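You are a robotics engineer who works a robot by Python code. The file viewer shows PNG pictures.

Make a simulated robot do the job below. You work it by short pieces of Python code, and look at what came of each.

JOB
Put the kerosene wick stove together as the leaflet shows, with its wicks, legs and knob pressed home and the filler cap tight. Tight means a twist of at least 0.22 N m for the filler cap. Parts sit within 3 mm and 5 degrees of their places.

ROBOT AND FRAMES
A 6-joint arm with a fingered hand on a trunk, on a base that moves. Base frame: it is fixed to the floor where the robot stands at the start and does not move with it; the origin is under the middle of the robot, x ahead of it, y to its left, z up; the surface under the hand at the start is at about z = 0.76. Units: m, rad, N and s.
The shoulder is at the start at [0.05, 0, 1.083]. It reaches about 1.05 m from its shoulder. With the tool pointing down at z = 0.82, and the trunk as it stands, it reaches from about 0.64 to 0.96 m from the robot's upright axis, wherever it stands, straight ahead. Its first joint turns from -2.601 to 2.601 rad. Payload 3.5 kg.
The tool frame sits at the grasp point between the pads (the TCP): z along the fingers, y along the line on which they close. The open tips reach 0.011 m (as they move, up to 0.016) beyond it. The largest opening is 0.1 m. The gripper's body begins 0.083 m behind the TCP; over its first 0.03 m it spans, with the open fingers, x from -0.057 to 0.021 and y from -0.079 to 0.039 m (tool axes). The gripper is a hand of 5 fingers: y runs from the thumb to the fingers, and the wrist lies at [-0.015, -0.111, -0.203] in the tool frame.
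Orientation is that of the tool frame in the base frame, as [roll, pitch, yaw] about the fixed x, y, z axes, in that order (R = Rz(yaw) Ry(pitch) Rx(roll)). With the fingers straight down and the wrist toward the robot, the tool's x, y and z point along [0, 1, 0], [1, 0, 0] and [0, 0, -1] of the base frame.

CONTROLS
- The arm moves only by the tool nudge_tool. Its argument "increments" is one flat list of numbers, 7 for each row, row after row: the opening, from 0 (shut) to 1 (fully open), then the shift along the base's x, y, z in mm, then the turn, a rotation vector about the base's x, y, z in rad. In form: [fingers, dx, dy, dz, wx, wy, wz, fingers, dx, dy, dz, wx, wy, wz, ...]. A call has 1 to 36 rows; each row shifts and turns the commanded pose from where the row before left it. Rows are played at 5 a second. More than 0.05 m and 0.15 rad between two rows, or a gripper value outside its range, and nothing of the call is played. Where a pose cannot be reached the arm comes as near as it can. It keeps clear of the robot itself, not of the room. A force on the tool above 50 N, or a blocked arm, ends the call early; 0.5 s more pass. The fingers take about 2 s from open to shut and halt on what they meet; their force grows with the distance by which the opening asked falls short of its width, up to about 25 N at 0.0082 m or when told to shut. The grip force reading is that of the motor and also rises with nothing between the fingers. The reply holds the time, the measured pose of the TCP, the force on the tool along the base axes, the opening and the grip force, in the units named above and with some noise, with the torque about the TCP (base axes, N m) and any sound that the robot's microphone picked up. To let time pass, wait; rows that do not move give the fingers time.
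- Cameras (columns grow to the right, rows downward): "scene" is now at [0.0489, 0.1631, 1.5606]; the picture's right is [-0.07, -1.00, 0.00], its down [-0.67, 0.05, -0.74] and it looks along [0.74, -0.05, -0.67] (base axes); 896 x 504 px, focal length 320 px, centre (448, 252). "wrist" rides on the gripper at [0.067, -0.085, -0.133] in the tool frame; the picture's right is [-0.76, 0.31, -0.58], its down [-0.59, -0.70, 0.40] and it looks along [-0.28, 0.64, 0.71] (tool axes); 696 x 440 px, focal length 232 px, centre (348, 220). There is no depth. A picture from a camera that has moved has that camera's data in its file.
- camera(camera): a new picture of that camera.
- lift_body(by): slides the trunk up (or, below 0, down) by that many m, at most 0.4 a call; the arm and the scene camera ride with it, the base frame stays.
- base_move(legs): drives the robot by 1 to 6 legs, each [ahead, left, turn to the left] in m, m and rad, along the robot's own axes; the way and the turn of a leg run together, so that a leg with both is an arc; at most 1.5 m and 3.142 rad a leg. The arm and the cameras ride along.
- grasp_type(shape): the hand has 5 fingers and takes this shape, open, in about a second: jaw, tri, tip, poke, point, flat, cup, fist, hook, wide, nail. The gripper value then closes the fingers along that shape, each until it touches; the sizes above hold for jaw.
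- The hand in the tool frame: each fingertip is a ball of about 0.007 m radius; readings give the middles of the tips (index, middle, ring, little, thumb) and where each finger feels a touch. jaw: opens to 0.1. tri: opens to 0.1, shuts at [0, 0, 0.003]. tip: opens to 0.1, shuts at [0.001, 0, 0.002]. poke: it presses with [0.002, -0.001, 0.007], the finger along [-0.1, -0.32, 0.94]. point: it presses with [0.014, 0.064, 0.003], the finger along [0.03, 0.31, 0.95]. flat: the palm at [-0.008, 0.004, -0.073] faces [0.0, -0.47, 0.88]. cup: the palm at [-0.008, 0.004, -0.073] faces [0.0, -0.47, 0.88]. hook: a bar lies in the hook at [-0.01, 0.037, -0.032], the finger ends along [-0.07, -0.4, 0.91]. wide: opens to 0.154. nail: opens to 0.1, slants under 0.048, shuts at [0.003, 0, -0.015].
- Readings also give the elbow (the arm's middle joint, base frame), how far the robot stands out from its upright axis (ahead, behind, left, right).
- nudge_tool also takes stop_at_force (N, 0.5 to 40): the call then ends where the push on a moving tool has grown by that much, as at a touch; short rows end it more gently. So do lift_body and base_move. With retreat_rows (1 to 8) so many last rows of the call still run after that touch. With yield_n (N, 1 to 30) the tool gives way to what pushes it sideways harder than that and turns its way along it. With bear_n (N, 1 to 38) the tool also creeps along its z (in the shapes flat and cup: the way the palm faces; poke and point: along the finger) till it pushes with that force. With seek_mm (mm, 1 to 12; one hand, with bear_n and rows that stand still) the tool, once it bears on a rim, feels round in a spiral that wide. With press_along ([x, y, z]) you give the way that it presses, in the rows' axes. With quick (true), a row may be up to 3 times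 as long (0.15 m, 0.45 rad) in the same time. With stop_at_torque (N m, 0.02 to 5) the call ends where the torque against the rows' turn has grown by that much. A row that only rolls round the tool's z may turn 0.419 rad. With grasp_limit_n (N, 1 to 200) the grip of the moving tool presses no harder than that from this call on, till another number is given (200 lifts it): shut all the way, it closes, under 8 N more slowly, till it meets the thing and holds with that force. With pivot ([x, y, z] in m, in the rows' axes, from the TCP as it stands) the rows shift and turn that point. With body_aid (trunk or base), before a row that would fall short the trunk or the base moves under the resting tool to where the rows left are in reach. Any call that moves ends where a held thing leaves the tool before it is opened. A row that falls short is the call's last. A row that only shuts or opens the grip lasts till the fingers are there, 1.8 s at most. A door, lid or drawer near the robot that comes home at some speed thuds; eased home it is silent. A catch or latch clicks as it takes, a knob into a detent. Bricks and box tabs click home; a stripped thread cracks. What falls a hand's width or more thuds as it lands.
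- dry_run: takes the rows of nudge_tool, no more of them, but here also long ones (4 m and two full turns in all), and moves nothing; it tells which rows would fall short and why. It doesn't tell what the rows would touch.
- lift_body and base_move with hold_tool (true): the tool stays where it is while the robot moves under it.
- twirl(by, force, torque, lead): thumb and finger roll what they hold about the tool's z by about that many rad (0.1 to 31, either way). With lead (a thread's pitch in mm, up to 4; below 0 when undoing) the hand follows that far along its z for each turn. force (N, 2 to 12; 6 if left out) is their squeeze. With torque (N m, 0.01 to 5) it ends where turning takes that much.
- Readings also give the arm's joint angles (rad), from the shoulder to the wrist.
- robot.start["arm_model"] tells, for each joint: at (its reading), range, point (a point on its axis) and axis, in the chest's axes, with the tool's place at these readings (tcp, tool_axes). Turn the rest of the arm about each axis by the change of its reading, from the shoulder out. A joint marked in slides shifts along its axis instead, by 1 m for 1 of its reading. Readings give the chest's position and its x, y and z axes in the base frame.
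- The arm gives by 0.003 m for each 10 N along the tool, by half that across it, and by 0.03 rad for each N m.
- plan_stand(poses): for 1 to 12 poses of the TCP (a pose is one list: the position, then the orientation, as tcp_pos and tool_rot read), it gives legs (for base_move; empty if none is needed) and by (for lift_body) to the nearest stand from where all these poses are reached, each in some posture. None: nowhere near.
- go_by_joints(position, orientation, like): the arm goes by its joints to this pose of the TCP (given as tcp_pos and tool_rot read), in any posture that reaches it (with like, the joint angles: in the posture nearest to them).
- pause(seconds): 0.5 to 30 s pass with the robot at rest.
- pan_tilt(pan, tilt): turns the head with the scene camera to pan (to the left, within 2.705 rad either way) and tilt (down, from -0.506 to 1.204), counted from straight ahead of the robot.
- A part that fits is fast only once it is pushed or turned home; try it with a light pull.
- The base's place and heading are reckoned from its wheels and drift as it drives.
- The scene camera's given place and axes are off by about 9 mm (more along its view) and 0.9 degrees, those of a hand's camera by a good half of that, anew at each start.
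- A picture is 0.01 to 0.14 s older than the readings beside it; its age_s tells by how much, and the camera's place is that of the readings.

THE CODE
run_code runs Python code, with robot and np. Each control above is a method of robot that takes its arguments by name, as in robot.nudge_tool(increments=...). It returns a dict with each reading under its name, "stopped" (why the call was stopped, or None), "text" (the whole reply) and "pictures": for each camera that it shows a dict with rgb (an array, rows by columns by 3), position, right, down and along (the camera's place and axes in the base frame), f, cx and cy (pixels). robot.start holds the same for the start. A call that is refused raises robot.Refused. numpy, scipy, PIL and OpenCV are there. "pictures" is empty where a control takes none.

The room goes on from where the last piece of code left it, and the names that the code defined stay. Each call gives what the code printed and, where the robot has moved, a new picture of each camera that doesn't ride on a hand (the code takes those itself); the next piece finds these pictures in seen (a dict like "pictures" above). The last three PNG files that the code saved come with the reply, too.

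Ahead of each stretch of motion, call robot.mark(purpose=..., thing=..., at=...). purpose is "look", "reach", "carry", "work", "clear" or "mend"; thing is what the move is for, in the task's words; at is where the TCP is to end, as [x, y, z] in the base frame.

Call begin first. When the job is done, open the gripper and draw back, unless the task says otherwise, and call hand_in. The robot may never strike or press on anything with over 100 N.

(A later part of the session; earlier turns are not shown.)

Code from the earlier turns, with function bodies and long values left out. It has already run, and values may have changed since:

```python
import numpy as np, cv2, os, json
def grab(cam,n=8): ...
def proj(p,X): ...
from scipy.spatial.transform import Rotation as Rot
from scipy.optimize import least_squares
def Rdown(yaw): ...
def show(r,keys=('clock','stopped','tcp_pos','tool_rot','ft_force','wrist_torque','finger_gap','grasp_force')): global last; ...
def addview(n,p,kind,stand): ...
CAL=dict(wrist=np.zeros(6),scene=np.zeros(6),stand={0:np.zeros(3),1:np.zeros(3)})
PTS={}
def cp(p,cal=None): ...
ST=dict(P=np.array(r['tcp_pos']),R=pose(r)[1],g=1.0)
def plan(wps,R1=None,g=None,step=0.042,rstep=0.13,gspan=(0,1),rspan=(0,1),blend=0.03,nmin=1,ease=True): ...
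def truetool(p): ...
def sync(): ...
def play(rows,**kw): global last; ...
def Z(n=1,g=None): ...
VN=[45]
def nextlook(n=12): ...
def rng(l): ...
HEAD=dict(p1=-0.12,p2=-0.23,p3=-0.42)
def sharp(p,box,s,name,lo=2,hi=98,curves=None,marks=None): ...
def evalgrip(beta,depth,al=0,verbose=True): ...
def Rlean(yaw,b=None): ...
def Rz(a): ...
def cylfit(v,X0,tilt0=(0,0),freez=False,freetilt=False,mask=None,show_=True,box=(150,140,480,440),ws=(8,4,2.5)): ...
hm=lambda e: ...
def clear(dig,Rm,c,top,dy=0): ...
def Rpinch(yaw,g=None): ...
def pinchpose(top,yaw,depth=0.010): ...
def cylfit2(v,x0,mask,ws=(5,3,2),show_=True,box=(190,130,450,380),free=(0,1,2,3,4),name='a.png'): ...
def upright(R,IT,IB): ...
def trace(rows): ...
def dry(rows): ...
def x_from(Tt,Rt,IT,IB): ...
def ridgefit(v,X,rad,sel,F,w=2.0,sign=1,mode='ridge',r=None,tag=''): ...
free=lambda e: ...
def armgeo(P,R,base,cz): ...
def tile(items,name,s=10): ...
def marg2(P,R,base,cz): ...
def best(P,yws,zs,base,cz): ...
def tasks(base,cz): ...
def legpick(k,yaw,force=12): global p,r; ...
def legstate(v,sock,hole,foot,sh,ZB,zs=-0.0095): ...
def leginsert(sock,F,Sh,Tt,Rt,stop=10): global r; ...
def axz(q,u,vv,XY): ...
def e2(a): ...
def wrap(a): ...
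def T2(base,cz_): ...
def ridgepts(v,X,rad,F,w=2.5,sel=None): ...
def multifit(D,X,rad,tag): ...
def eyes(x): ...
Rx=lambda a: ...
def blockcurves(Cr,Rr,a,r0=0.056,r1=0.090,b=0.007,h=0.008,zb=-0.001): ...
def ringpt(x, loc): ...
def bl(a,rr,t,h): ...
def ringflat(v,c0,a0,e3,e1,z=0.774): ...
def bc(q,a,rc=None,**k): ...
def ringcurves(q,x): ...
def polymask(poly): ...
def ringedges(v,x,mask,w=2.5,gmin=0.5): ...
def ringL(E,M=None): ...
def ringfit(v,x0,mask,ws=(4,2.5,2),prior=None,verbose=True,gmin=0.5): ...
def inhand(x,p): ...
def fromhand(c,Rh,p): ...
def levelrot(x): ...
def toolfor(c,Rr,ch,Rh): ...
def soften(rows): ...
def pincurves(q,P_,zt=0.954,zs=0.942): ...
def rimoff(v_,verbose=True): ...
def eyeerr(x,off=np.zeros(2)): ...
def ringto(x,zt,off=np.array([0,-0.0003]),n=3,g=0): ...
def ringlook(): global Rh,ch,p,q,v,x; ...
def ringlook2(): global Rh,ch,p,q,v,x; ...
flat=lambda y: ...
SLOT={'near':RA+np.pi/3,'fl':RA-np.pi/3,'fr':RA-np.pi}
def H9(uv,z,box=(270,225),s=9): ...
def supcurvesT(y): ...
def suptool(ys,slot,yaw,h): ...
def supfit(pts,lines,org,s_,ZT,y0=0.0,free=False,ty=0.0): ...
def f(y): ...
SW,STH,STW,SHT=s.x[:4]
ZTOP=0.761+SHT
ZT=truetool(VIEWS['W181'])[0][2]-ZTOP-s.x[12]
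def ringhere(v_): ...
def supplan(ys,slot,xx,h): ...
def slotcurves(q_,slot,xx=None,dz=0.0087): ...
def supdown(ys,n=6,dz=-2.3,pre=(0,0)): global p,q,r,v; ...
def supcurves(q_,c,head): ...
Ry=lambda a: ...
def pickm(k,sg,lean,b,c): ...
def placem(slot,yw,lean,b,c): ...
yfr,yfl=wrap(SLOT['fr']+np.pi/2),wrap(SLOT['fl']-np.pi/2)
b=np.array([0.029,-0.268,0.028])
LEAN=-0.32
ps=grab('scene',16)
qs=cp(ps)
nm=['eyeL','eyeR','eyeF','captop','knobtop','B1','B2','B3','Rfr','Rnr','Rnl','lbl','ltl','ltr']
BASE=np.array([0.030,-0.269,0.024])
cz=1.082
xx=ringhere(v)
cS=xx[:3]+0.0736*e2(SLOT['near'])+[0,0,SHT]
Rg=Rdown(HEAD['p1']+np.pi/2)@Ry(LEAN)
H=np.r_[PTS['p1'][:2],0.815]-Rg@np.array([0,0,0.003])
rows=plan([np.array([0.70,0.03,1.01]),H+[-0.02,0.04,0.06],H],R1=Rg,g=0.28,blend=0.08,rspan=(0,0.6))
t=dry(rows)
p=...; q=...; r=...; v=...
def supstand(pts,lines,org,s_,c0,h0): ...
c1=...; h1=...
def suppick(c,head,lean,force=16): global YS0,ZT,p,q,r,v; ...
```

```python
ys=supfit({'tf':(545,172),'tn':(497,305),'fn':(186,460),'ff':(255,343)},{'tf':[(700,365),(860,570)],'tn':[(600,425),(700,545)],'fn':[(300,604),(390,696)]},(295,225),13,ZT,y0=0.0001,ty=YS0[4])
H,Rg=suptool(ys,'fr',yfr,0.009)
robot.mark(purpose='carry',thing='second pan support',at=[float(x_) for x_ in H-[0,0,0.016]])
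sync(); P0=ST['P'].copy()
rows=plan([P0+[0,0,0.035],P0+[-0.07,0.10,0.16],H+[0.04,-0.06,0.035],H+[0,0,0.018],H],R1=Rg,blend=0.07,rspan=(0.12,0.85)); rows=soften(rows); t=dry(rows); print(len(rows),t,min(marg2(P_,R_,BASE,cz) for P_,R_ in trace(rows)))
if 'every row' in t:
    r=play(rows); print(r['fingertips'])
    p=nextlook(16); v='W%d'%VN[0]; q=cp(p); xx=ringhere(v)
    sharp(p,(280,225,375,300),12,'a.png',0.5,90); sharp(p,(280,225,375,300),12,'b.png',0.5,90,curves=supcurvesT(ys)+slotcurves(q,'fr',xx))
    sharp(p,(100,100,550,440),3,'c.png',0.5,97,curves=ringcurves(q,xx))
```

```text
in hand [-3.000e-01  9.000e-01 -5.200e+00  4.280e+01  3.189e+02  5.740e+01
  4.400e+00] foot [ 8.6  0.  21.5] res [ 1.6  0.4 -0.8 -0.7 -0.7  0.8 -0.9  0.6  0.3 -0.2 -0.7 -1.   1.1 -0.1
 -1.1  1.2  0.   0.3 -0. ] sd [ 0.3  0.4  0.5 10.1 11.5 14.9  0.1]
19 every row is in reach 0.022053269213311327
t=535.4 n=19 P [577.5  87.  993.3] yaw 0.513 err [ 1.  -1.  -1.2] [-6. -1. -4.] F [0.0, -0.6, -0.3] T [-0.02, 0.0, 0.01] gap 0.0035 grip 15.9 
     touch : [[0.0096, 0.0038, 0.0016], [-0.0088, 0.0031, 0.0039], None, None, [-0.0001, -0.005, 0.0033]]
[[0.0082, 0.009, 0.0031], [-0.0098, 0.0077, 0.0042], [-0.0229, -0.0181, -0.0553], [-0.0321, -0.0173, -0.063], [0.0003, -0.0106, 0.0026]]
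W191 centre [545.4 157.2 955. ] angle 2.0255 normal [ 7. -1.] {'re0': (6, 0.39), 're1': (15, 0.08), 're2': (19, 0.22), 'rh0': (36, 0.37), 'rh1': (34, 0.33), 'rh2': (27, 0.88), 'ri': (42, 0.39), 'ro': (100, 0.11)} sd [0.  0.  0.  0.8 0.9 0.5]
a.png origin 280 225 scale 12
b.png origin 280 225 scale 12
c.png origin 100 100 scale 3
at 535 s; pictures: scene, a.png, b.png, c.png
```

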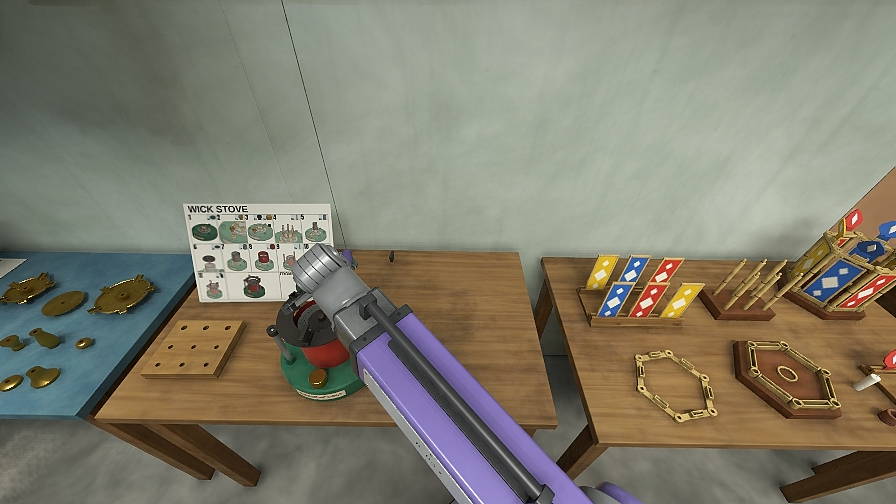

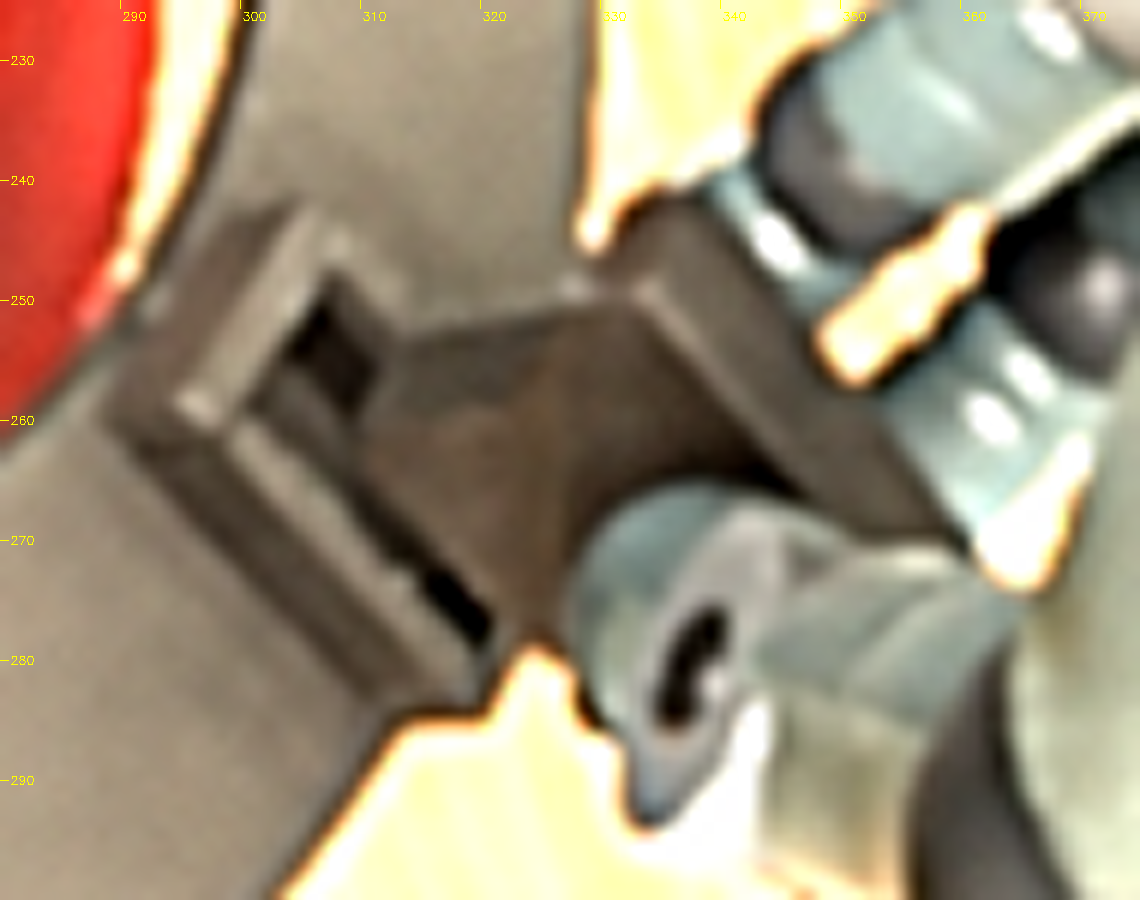

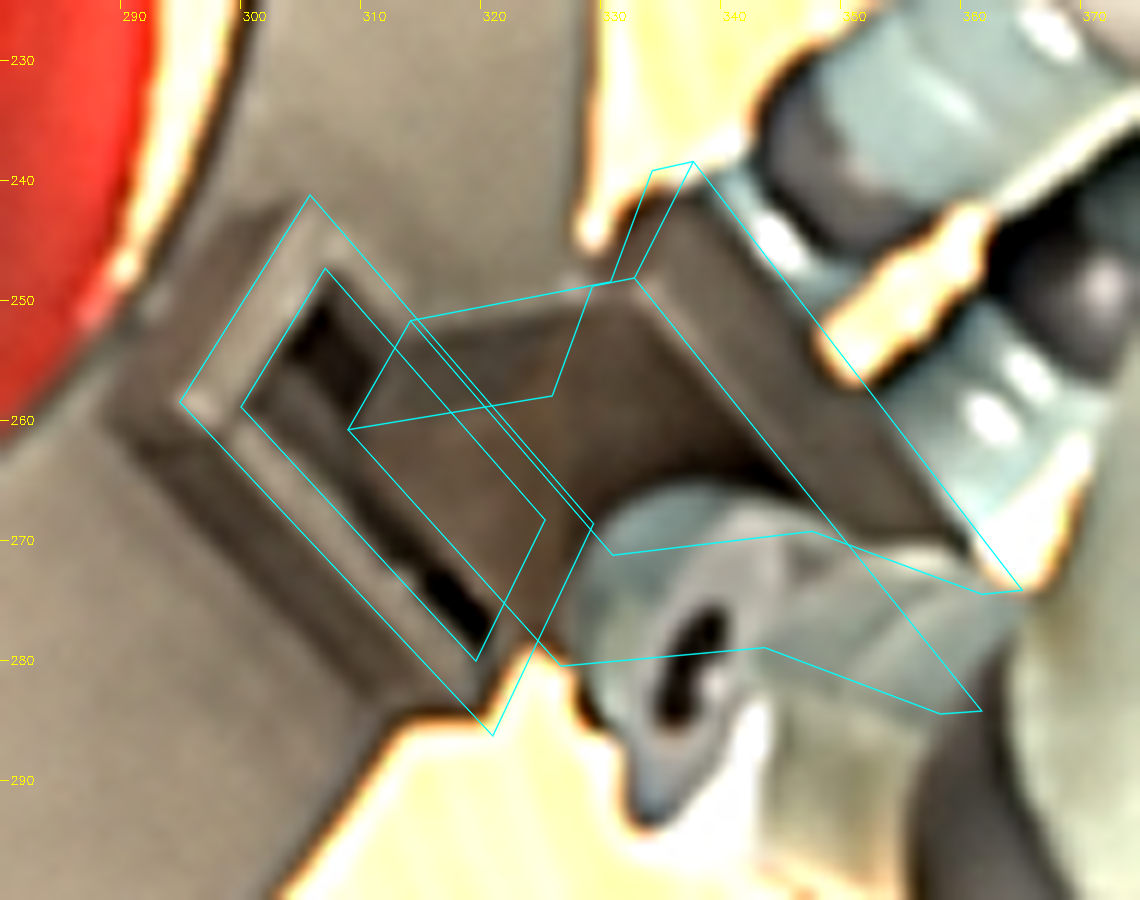

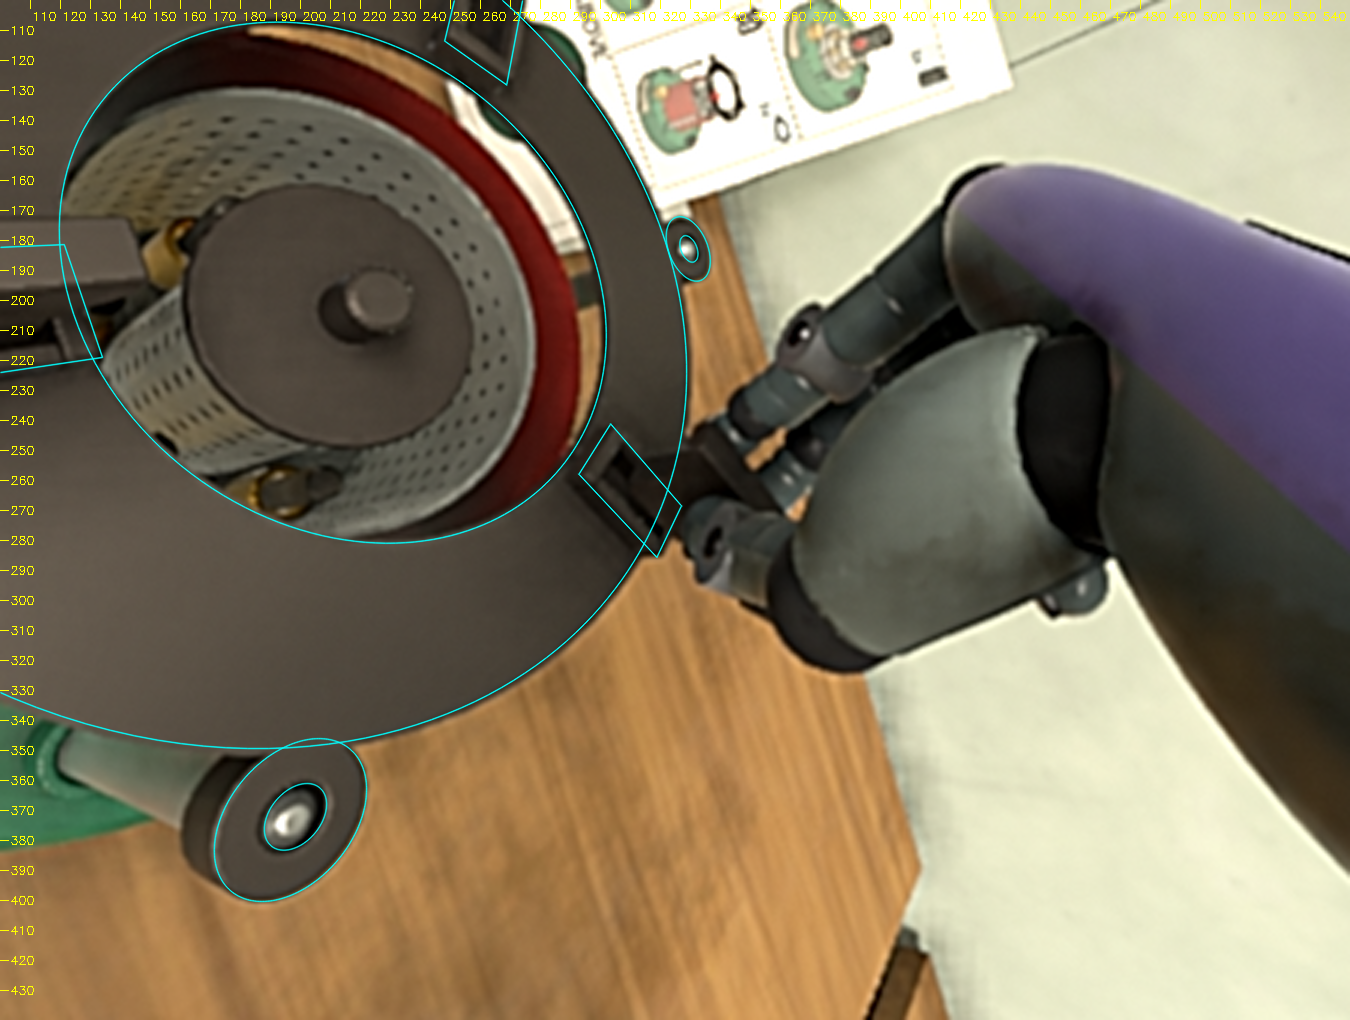

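```python
ys=supfit({'tf':(690,181),'tn':(640,296),'fn':(349,446),'ff':(404,339)},{'tf':[(815,345),(880,425),(965,546)],'tn':[(720,400),(800,497)],'fn':[(420,528),(490,608),(520,642)]},(280,225),12,ZT-0.0004,y0=-0.0005,ty=YS0[4])
d,w=supplan(ys,'fr',xx,0.0038); print(d)
r=play([[0,*(d*0.5),*(w*0.5)]]*2)
p=nextlook(16); v='W%d'%VN[0]; q=cp(p); xx=ringhere(v); d,w=supplan(ys,'fr',xx,0.003); print(d)
sharp(p,(280,225,375,300),12,'a.png',0.5,90); sharp(p,(280,225,375,300),12,'b.png',0.5,90,curves=supcurvesT(ys)+slotcurves(q,'fr',xx));
```

```text
in hand [ -0.9   0.   -4.8  48.  326.5  63.3   4.4] foot [ 8.2 -1.  21.9] res [ 0.7  0.1 -0.6  0.  -0.6 -0.   0.6 -0.1  0.4 -0.5  0.7 -0.2 -0.5 -0.3
 -0.2 -0.1 -0.1  0.5  0.2  0.3 -0.8] sd [ 0.3  0.4  0.5  9.6 11.5 14.9  0.1]
foot off slot (radial, across, up) [ 2.9 -2.3  8. ] turn [ 1. -6. 12.]
[ 0.64258177  3.56400332 -4.16549528]
t=536.1 n=2 P [579.   89.8 989. ] yaw 0.524 err [ 1.8 -1.7 -1.4] [-6.  4. -4.] F [1.0, 0.8, -0.1] T [0.04, 0.02, 0.01] gap 0.0035 grip 16.9 
     touch : [[0.0079, 0.0042, 0.0017], [-0.0079, 0.004, 0.0033], None, None, [-0.0008, -0.0044, 0.0025]]
W192 centre [545.7 156.5 954.8] angle 2.0275 normal [ 7. -2.] {'re0': (6, 0.49), 're1': (15, 0.1), 're2': (19, 0.23), 'rh0': (36, 0.39), 'rh1': (35, 0.29), 'rh2': (27, 0.8), 'ri': (48, 0.39), 'ro': (97, 0.12)} sd [0.  0.  0.  0.8 0.9 0.4]
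foot off slot (radial, across, up) [0.2 0.1 3.9] turn [ 1. -6.  3.]
[-0.33562726  0.06135295 -0.87115629]
a.png origin 280 225 scale 12
b.png origin 280 225 scale 12
at 536 s; pictures: scene, a.png, b.png
```

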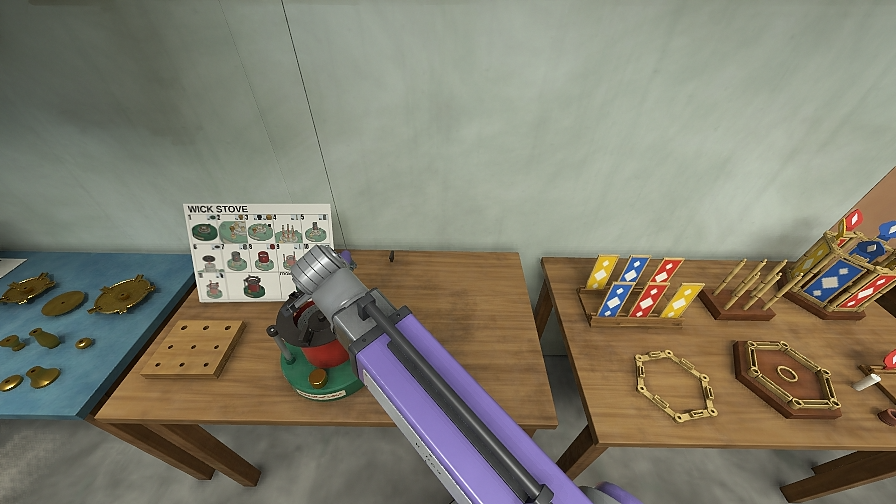

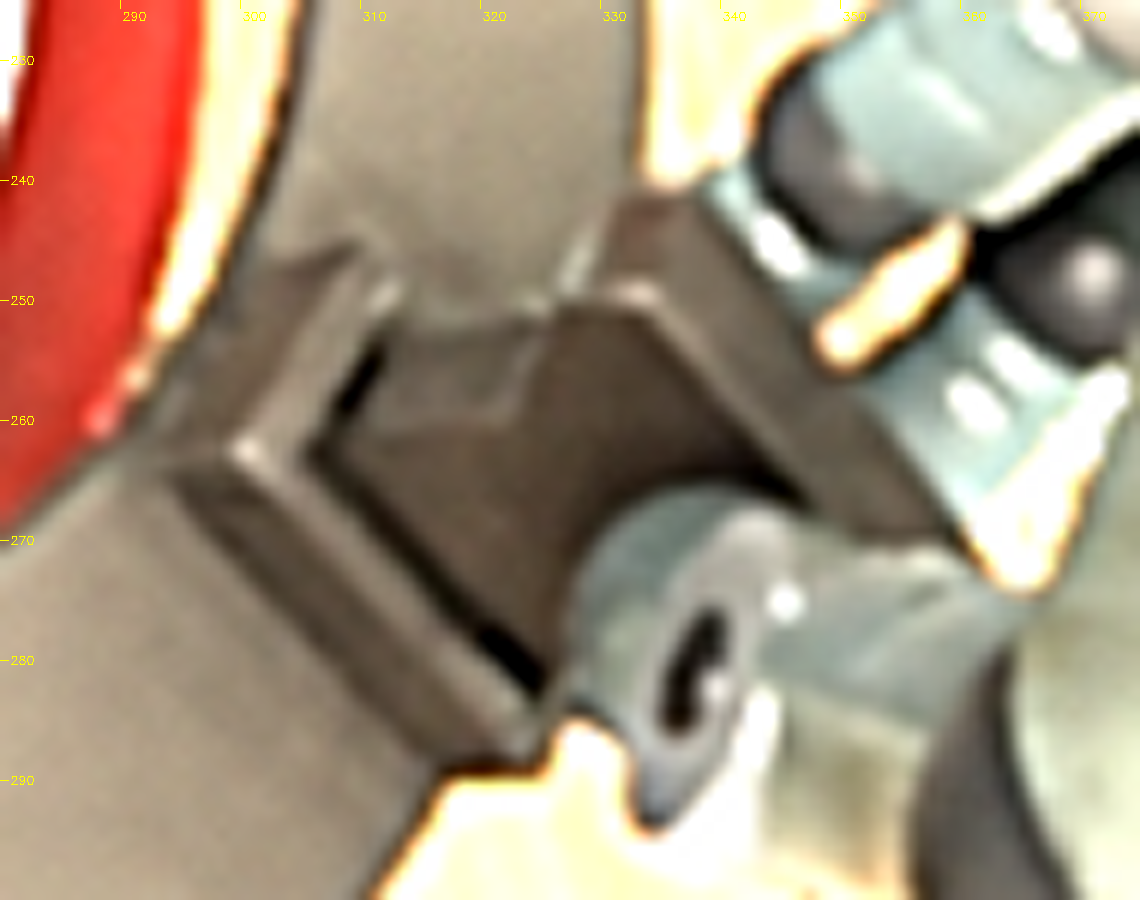

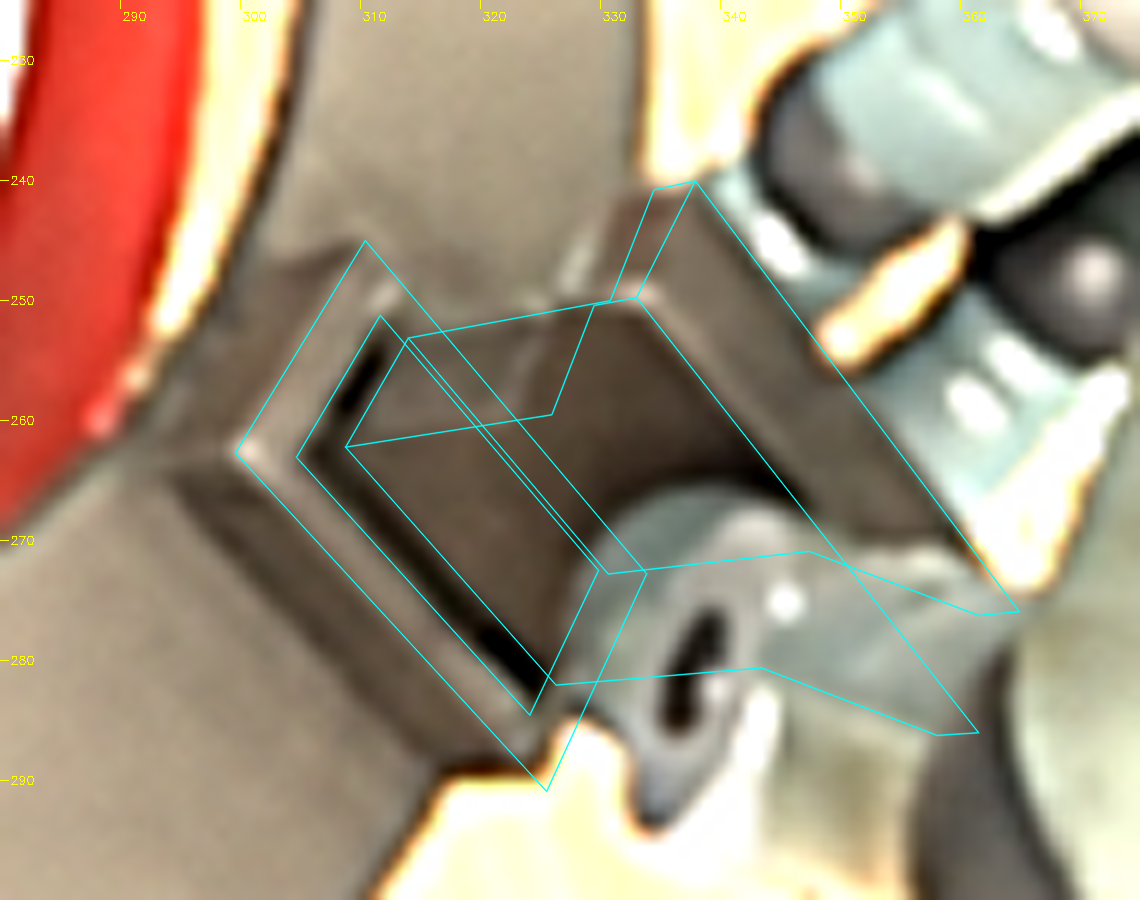

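```python
supdown(ys,dz=-2.2,pre=(-0.2,0.0))
sharp(p,(280,225,375,300),12,'a.png',0.5,90);
```

```text
t=538.1 n=6 P [578.6  90.8 978.5] yaw 0.524 err [ 1.7 -0.7  1.4] [-6.  4. -4.] F [-0.2, 0.9, 0.3] T [0.01, -0.01, 0.0] gap 0.003 grip 16.2 STOP stopped in row 6: the force on the tool changed by as much as was asked; the commanded pose now lies on the row's line, as far along as the tool got
     touch : [[0.0087, 0.0046, 0.0015], [-0.0079, 0.0049, 0.0041], None, None, [-0.001, -0.0042, 0.0028]]
     stopped in row 6 : the force on the tool changed by as much as was asked; the commanded pose now lies on the row's line, as far along as the tool got
foot above the band -0.2 mm
a.png origin 280 225 scale 12
at 538 s; pictures: scene, a.png
```

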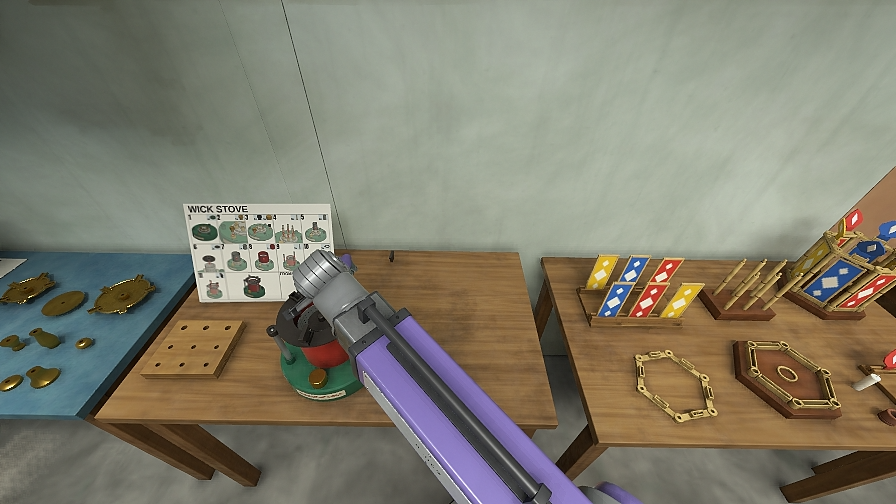

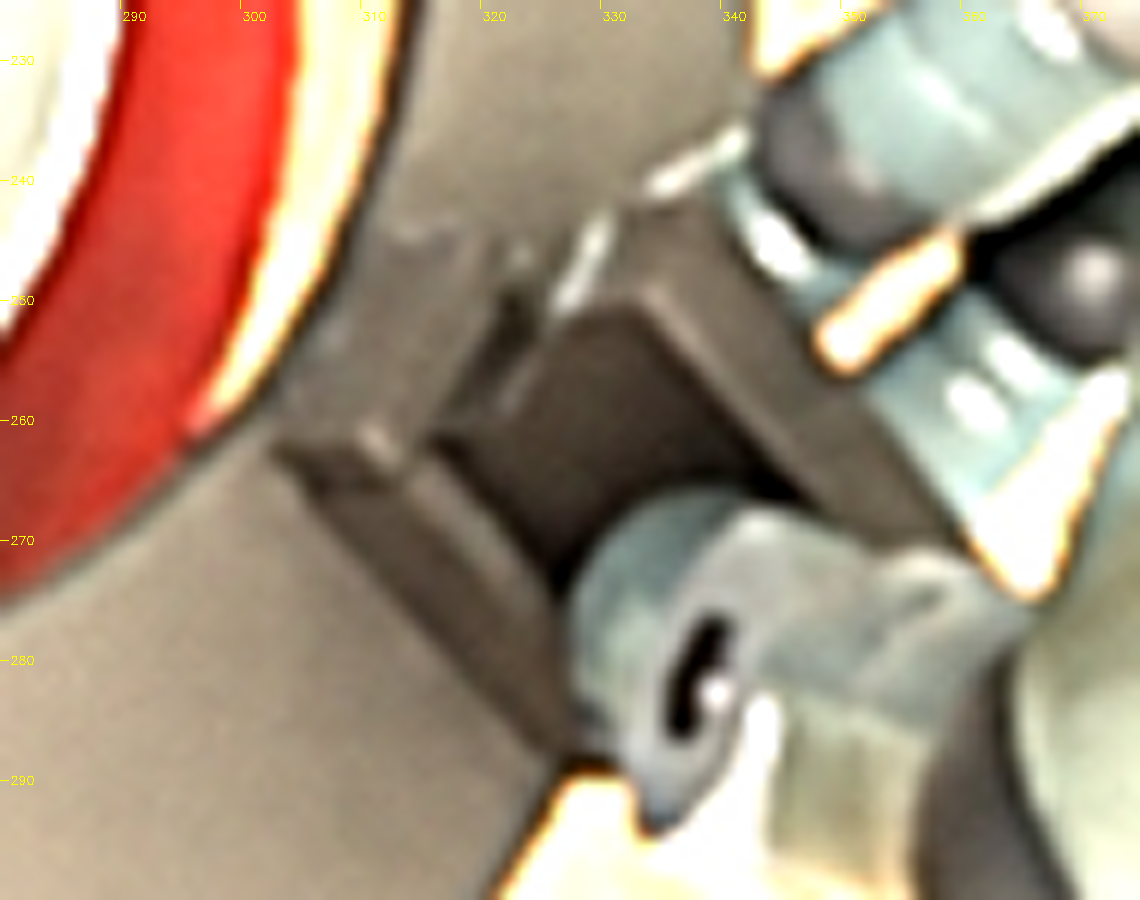

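```python
sync(); P0=ST['P'].copy()
robot.mark(purpose='clear',thing='second pan support',at=[float(x_) for x_ in P0+[0,0,0.04]])
rows=Z(1,0.22); ST['g']=0.22
r=play(rows+plan([P0+[0,0,0.02],P0+[0,0,0.04]],g=0.27,step=0.02))
p=nextlook(); v='W%d'%VN[0]; q=cp(p); xx=ringhere(v); vS2=v
sharp(p,(255,230,350,305),12,'a.png',0.5,90,curves=supcurves(q,xx[:3]+0.0736*e2(SLOT['fr'])+[0,0,SHT],SLOT['fr']))
if not r['stopped'] and r['finger_gap']>0.02:
    Rg=Rdown(HEAD['p2']+np.pi/2)@Ry(LEAN); H=np.r_[PTS['p2'][:2],0.815]-Rg@np.array([0,0,0.003])
    sync(); rows=plan([np.array([0.70,0.06,1.015]),H+[-0.03,0.0,0.06],H],R1=Rg,g=0.28,blend=0.08,rspan=(0.1,0.8)); t=dry(rows); print(len(rows),t,min(marg2(P_,R_,BASE,cz) for P_,R_ in trace(rows)))
    if 'every row' in t:
        robot.mark(purpose='reach',thing='third pan support',at=[float(x_) for x_ in np.r_[H[:2],0.785]])
        r=play(rows); print(r['fingertips'])
        p=nextlook(); v='W%d'%VN[0]; q=cp(p); sharp(p,(270,225,390,325),9,'b.png',0.5,99,curves=supcurves(q,PTS['p2'],HEAD['p2'])); sharp(p,(270,225,390,325),9,'c.png',0.5,90)
```

```text
t=540.4 n=5 P [ 579.3   89.9 1019.6] yaw 0.524 err [ 0.7 -0.9  1.1] [1. 0. 0.] F [0.8, 0.1, -0.5] T [-0.01, 0.01, -0.03] gap 0.0242 grip 0.0 
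W194 centre [546.2 155.8 956.2] angle 2.0266 normal [ 7. -1.] {'re0': (16, 0.12), 're1': (15, 0.1), 're2': (19, 0.2), 'rh0': (33, 0.24), 'rh1': (34, 0.28), 'rh2': (24, 1.08), 'ri': (46, 0.32), 'ro': (120, 0.16)} sd [0.  0.  0.  0.8 1.1 0.4]
a.png origin 255 230 scale 12
12 every row is in reach 0.01656081725896985
t=543.6 n=12 P [915.3  36.1 816.9] yaw 1.378 err [-2.3  0.8 -1. ] [ 0. -1. -3.] F [-0.3, -1.1, 0.0] T [0.02, 0.01, -0.01] gap 0.0257 grip 0.0 
[[0.009, 0.0211, 0.0031], [-0.0074, 0.0197, 0.0035], [-0.0234, -0.0154, -0.0392], [-0.0337, -0.0165, -0.0479], [0.0002, -0.0221, 0.003]]
b.png origin 270 225 scale 9
c.png origin 270 225 scale 9
at 544 s; pictures: scene, a.png, b.png, c.png
```

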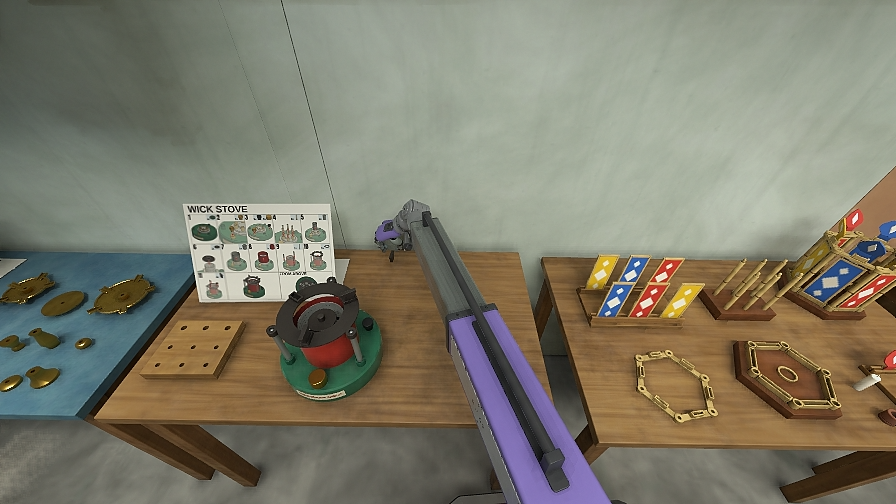

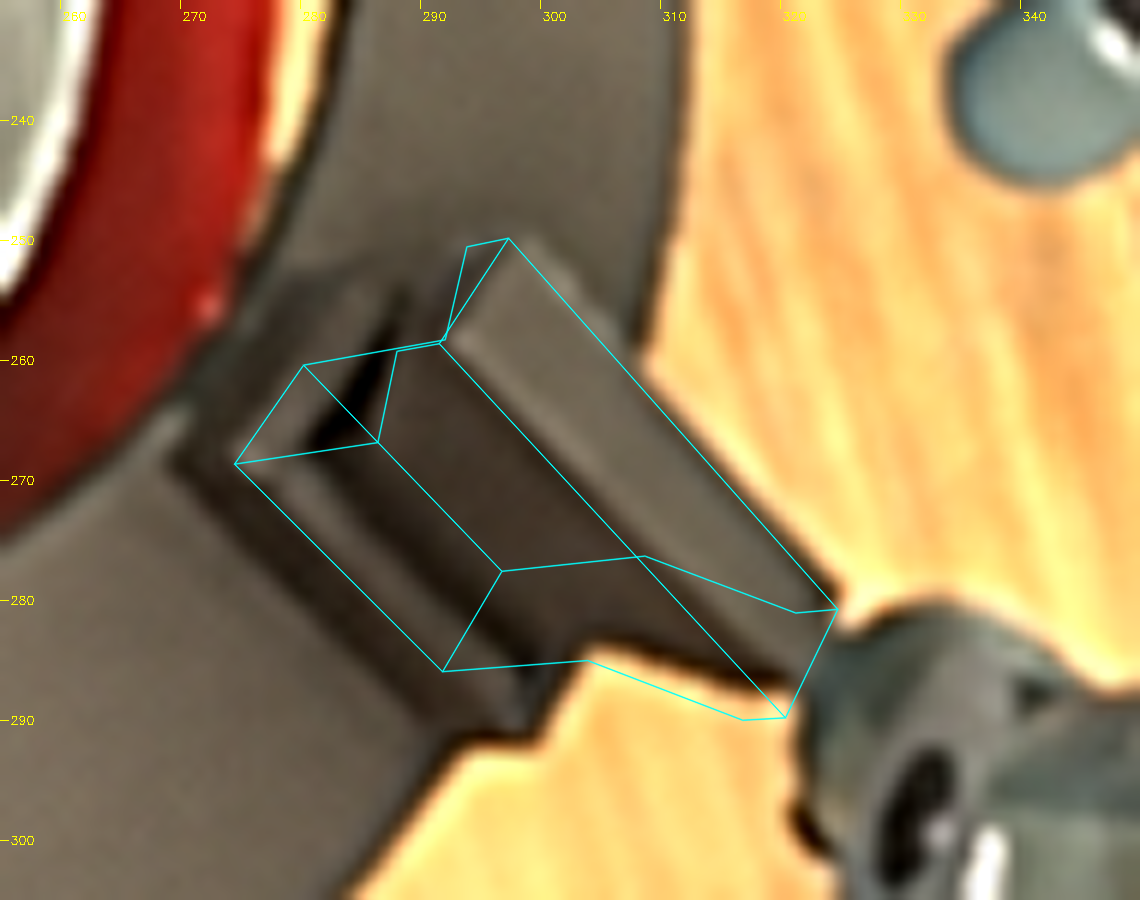

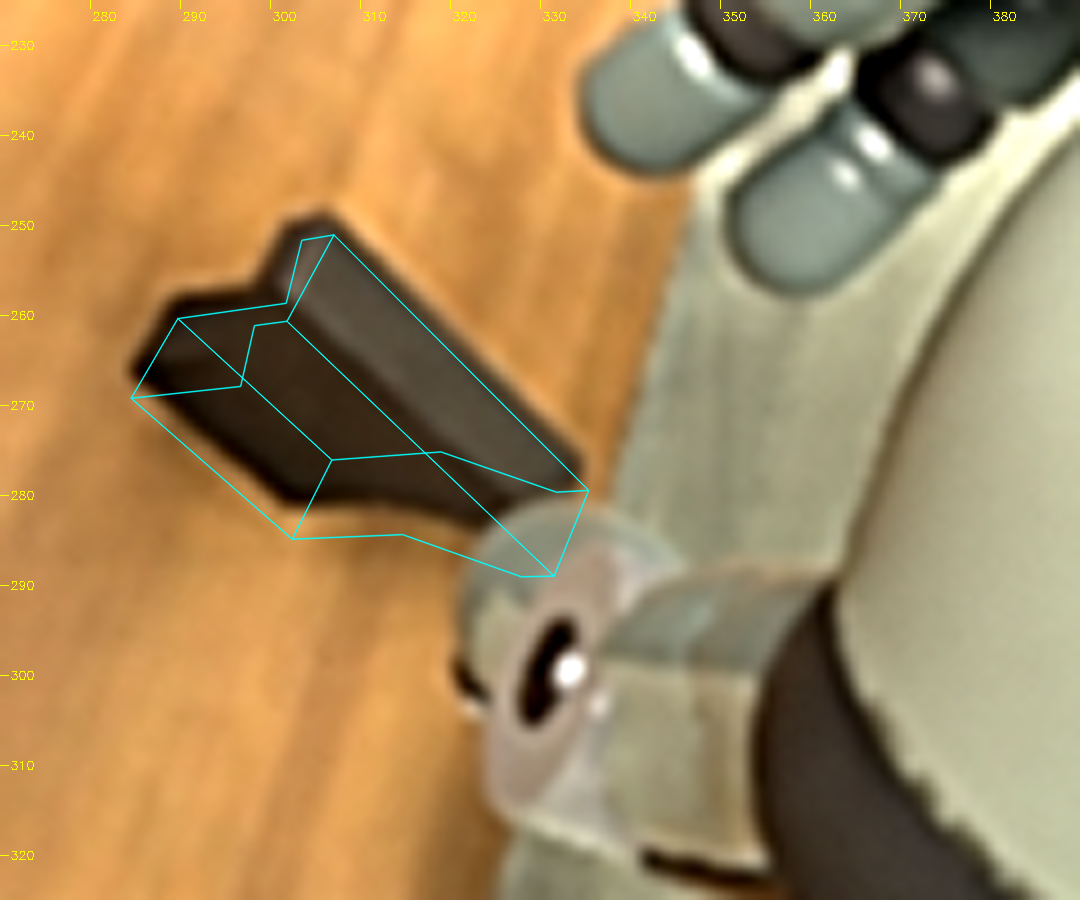

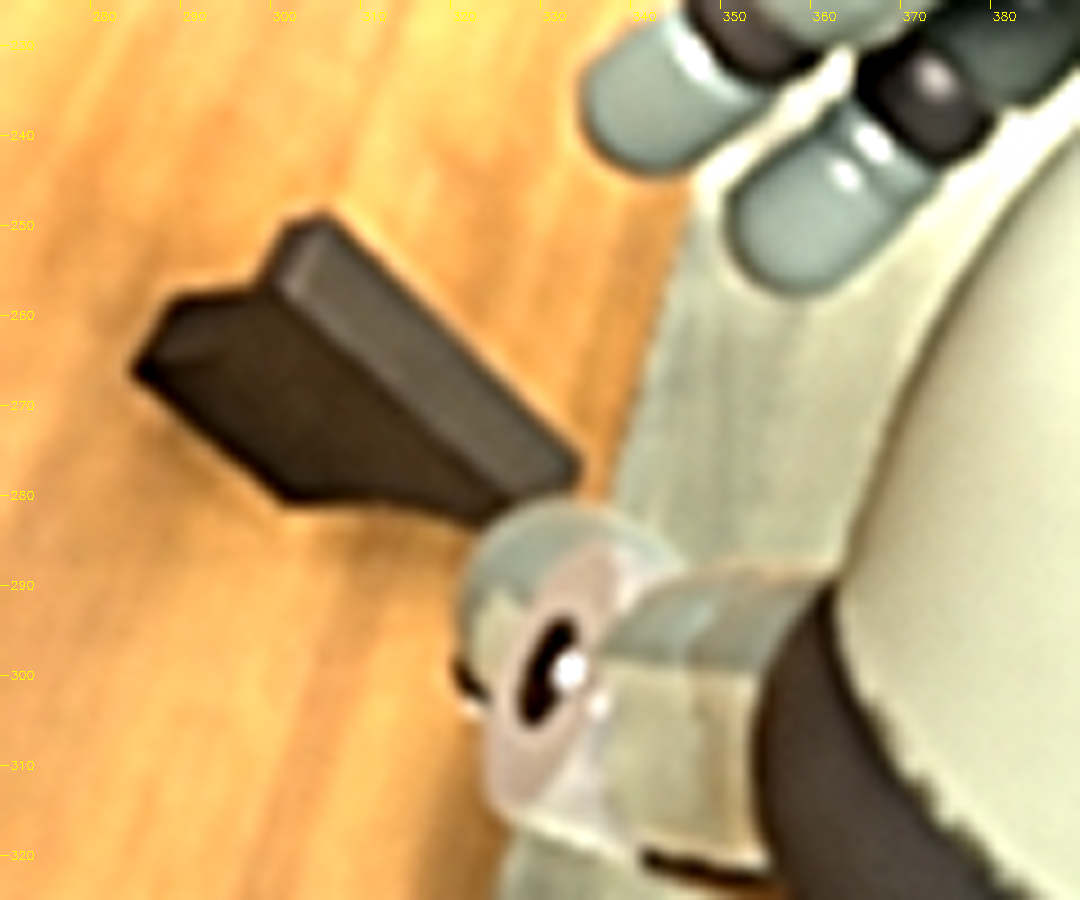

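```python
c2,h2=supstand({'tf':(326,207),'tn':(283,288),'fn':(125,370),'ff':(172,296),'fnr':(288,510),'tfr':(586,463)},{'tf':[(450,328),(540,417)],'tn':[(400,398),(480,472)],'fn':[(205,440)]},(270,225),9,PTS['p2'],HEAD['p2'])
ok=suppick(c2,h2,LEAN)
sharp(p,(295,225,380,295),13,'b.png',0.5,90,curves=supcurves(q,c2,h2)); sharp(p,(295,225,380,295),13,'a.png',0.5,90);
```

```text
[ 917.    37.1  789.2 -183.2] [ 0.5 -0.4 -0.4  0.7  0.3  0.2  0.2 -1.   0.1  0.4 -0.4 -0.4  0.2  0.
 -0.7 -0.9  0.2  0.1]
t=545.0 n=5 P [917.1  37.7 785.4] yaw 1.394 err [ 1.   0.4 -0.1] [6. 2. 7.] F [0.3, 0.5, 0.0] T [-0.01, 0.05, 0.01] gap 0.0257 grip 0.1 
miss [ 1.   0.4 -0.1]
t=547.0 n=4 P [917.3  37.9 785.3] yaw 1.395 err [ 1.2  0.6 -0.2] [6. 2. 7.] F [-0.5, 0.0, 0.3] T [0.0, -0.01, -0.02] gap 0.0024 grip 15.8 
     mean force : [-0.18, -0.05, 0.37]
     touch : [[0.0087, 0.0032, 0.0018], [-0.0078, 0.0031, 0.0042], None, None, [-0.0001, -0.0064, 0.0024]]
[[0.0083, 0.0082, 0.0016], [-0.0085, 0.0067, 0.0044], [-0.0235, -0.0185, -0.0484], [-0.0306, -0.018, -0.0592], [0.0004, -0.0114, 0.0029]]
expected in hand [ -1.1  -0.8  -3.8   6.7 316.8   6.1]
b.png origin 295 225 scale 13
a.png origin 295 225 scale 13
at 547 s; pictures: scene, b.png, a.png
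```

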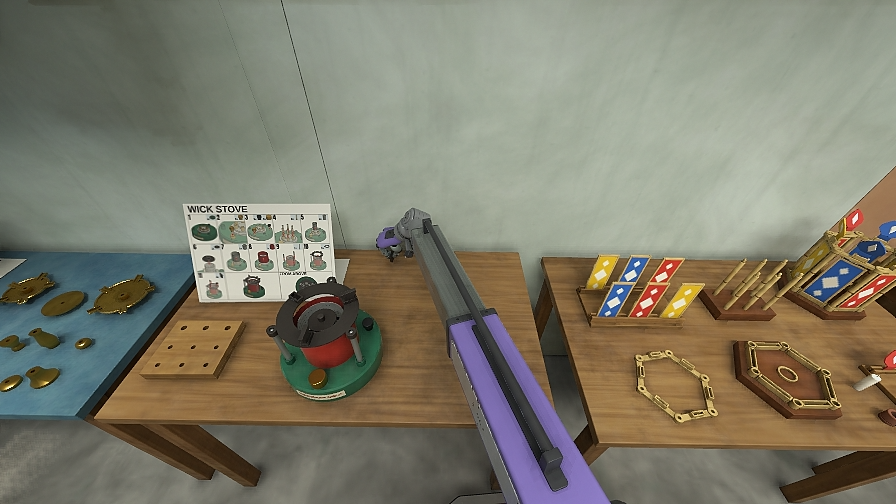

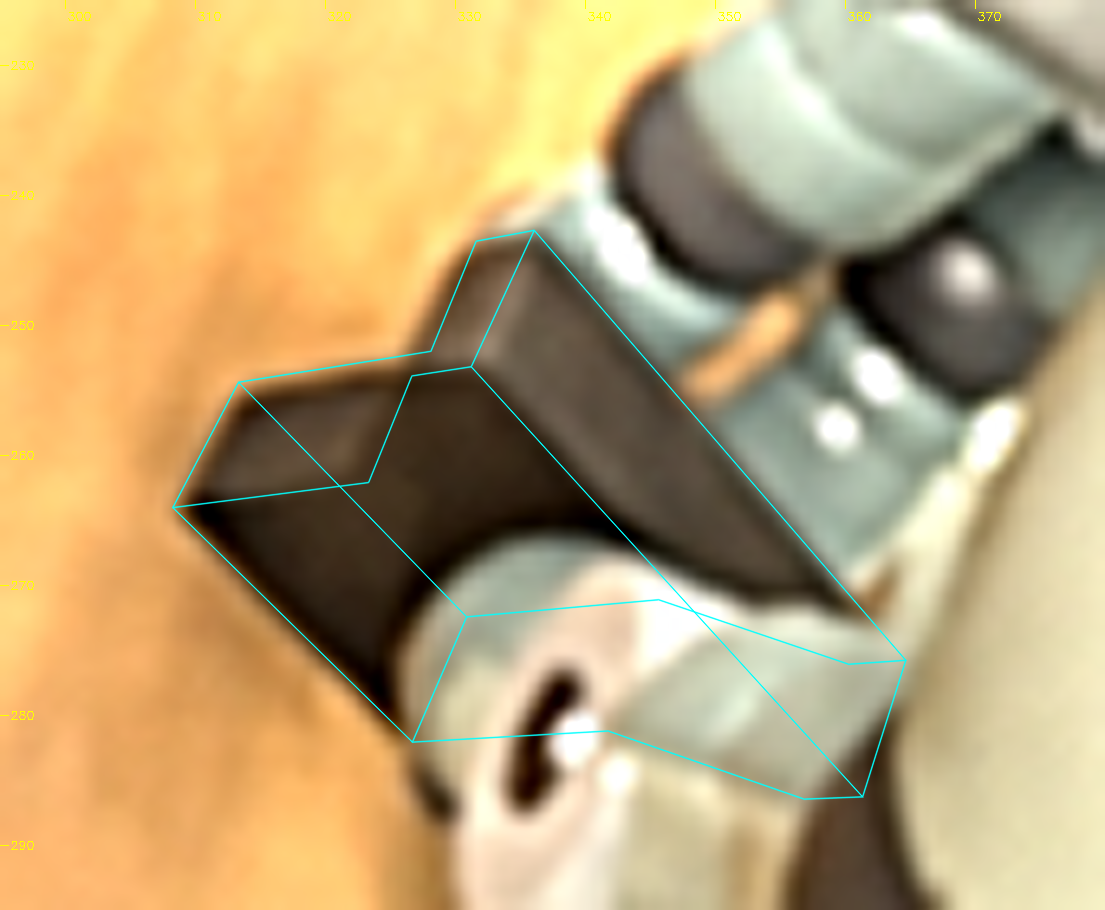

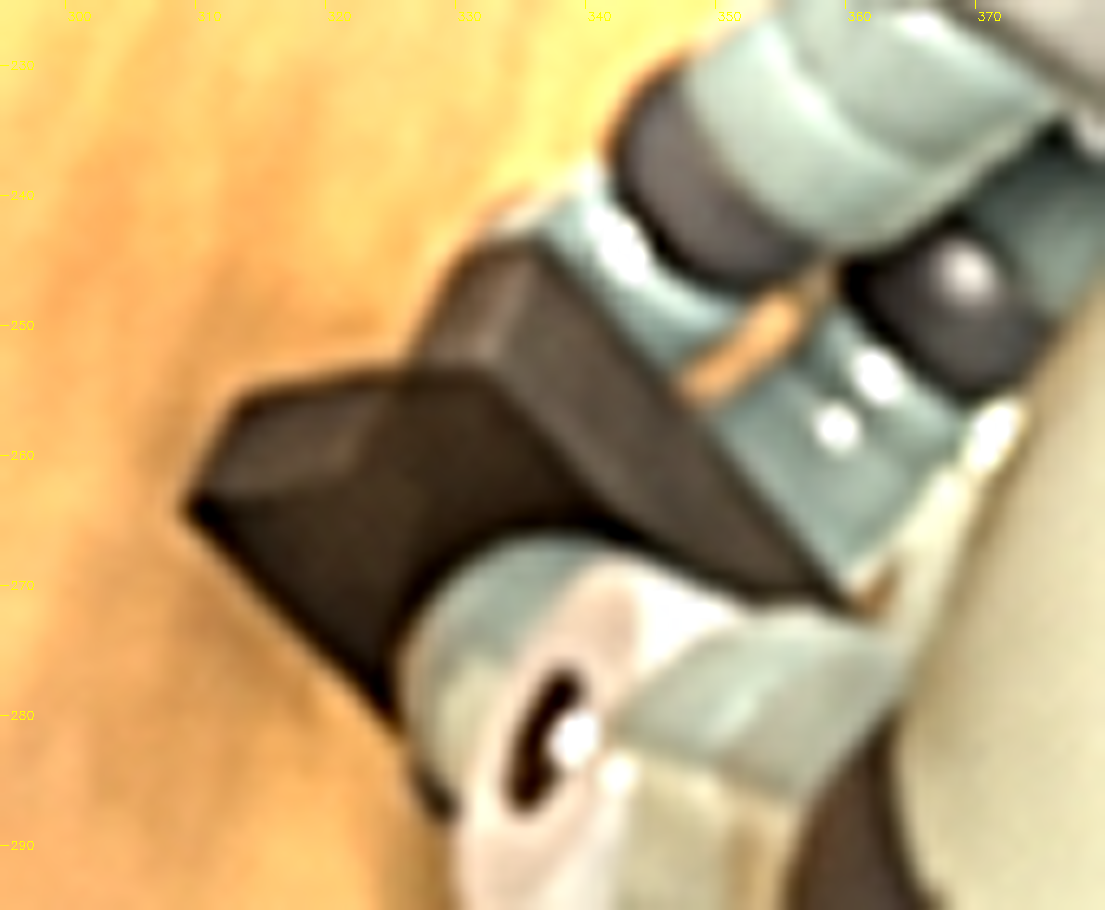

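```python
ys=supfit({'tf':(534,232),'tn':(482,362),'fn':(178,510),'ff':(238,392)},{'tf':[(680,398),(840,597)],'tn':[(600,492)],'fn':[(300,634),(385,718)]},(295,225),13,ZT,y0=-0.0013,ty=YS0[4])
PTS['ring'][:2]=[0.5455,0.156]
H,Rg=suptool(ys,'fl',yfl,0.009)
robot.mark(purpose='carry',thing='third pan support',at=[float(x_) for x_ in H-[0,0,0.016]])
sync(); P0=ST['P'].copy()
rows=plan([P0+[-0.003,0,0.035],P0+[-0.11,0.025,0.20],H+[0.06,-0.04,0.04],H+[0,0,0.018],H],R1=Rg,blend=0.07,rspan=(0.1,0.92),rstep=0.14); rows=soften(rows); t=dry(rows); print(len(rows),t,min(marg2(P_,R_,BASE,cz) for P_,R_ in trace(rows)))
if 'every row' in t:
    r=play(rows); print(r['fingertips'])
    p=nextlook(16); v='W%d'%VN[0]; q=cp(p); xx=ringhere(v)
    sharp(p,(280,225,375,300),12,'a.png',0.5,90); sharp(p,(280,225,375,300),12,'b.png',0.5,90,curves=supcurvesT(ys)+slotcurves(q,'fl',xx))
    sharp(p,(150,100,600,440),3,'c.png',0.5,97,curves=ringcurves(q,xx))
```

```text
in hand [ -1.4  -0.9  -3.9  18.8 315.6  23.7   4.3] foot [ 7.3 -1.3 22.9] res [ 0.9 -0.  -0.6  0.1 -0.3 -0.   0.5 -0.4 -0.2  0.9 -0.7 -0.3 -0.6 -0.1
  0.6 -0.   0.1 -1. ] sd [ 0.3  0.4  0.6 10.  11.5 14.6  0.1]
21 every row is in reach 0.012448305333647602
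t=551.5 n=21 P [587.6 215.6 997.3] yaw -0.569 err [-0.  -1.   1.9] [-3.  1. -2.] F [0.2, 0.2, -1.2] T [0.0, -0.01, 0.03] gap 0.0027 grip 16.1 
     touch : [[0.0082, 0.0033, 0.0024], [-0.0089, 0.0031, 0.0046], None, None, [-0.0004, -0.0056, 0.0031]]
[[0.009, 0.0067, 0.0021], [-0.0085, 0.0067, 0.0044], [-0.0238, -0.019, -0.0549], [-0.0325, -0.0173, -0.0624], [0.0004, -0.0114, 0.0029]]
W198 centre [546.1 156.4 954.9] angle 2.0294 normal [-0. -0.] {'re0': (5, 0.71), 're1': (12, 0.19), 'rh0': (34, 0.38), 'rh1': (24, 1.07), 'ri': (48, 0.17), 'ro': (16, 0.16)} sd [0.1 0.2 0.2 0.6 0.6 1.1]
a.png origin 280 225 scale 12
b.png origin 280 225 scale 12
c.png origin 150 100 scale 3
at 552 s; pictures: scene, a.png, b.png, c.png
```

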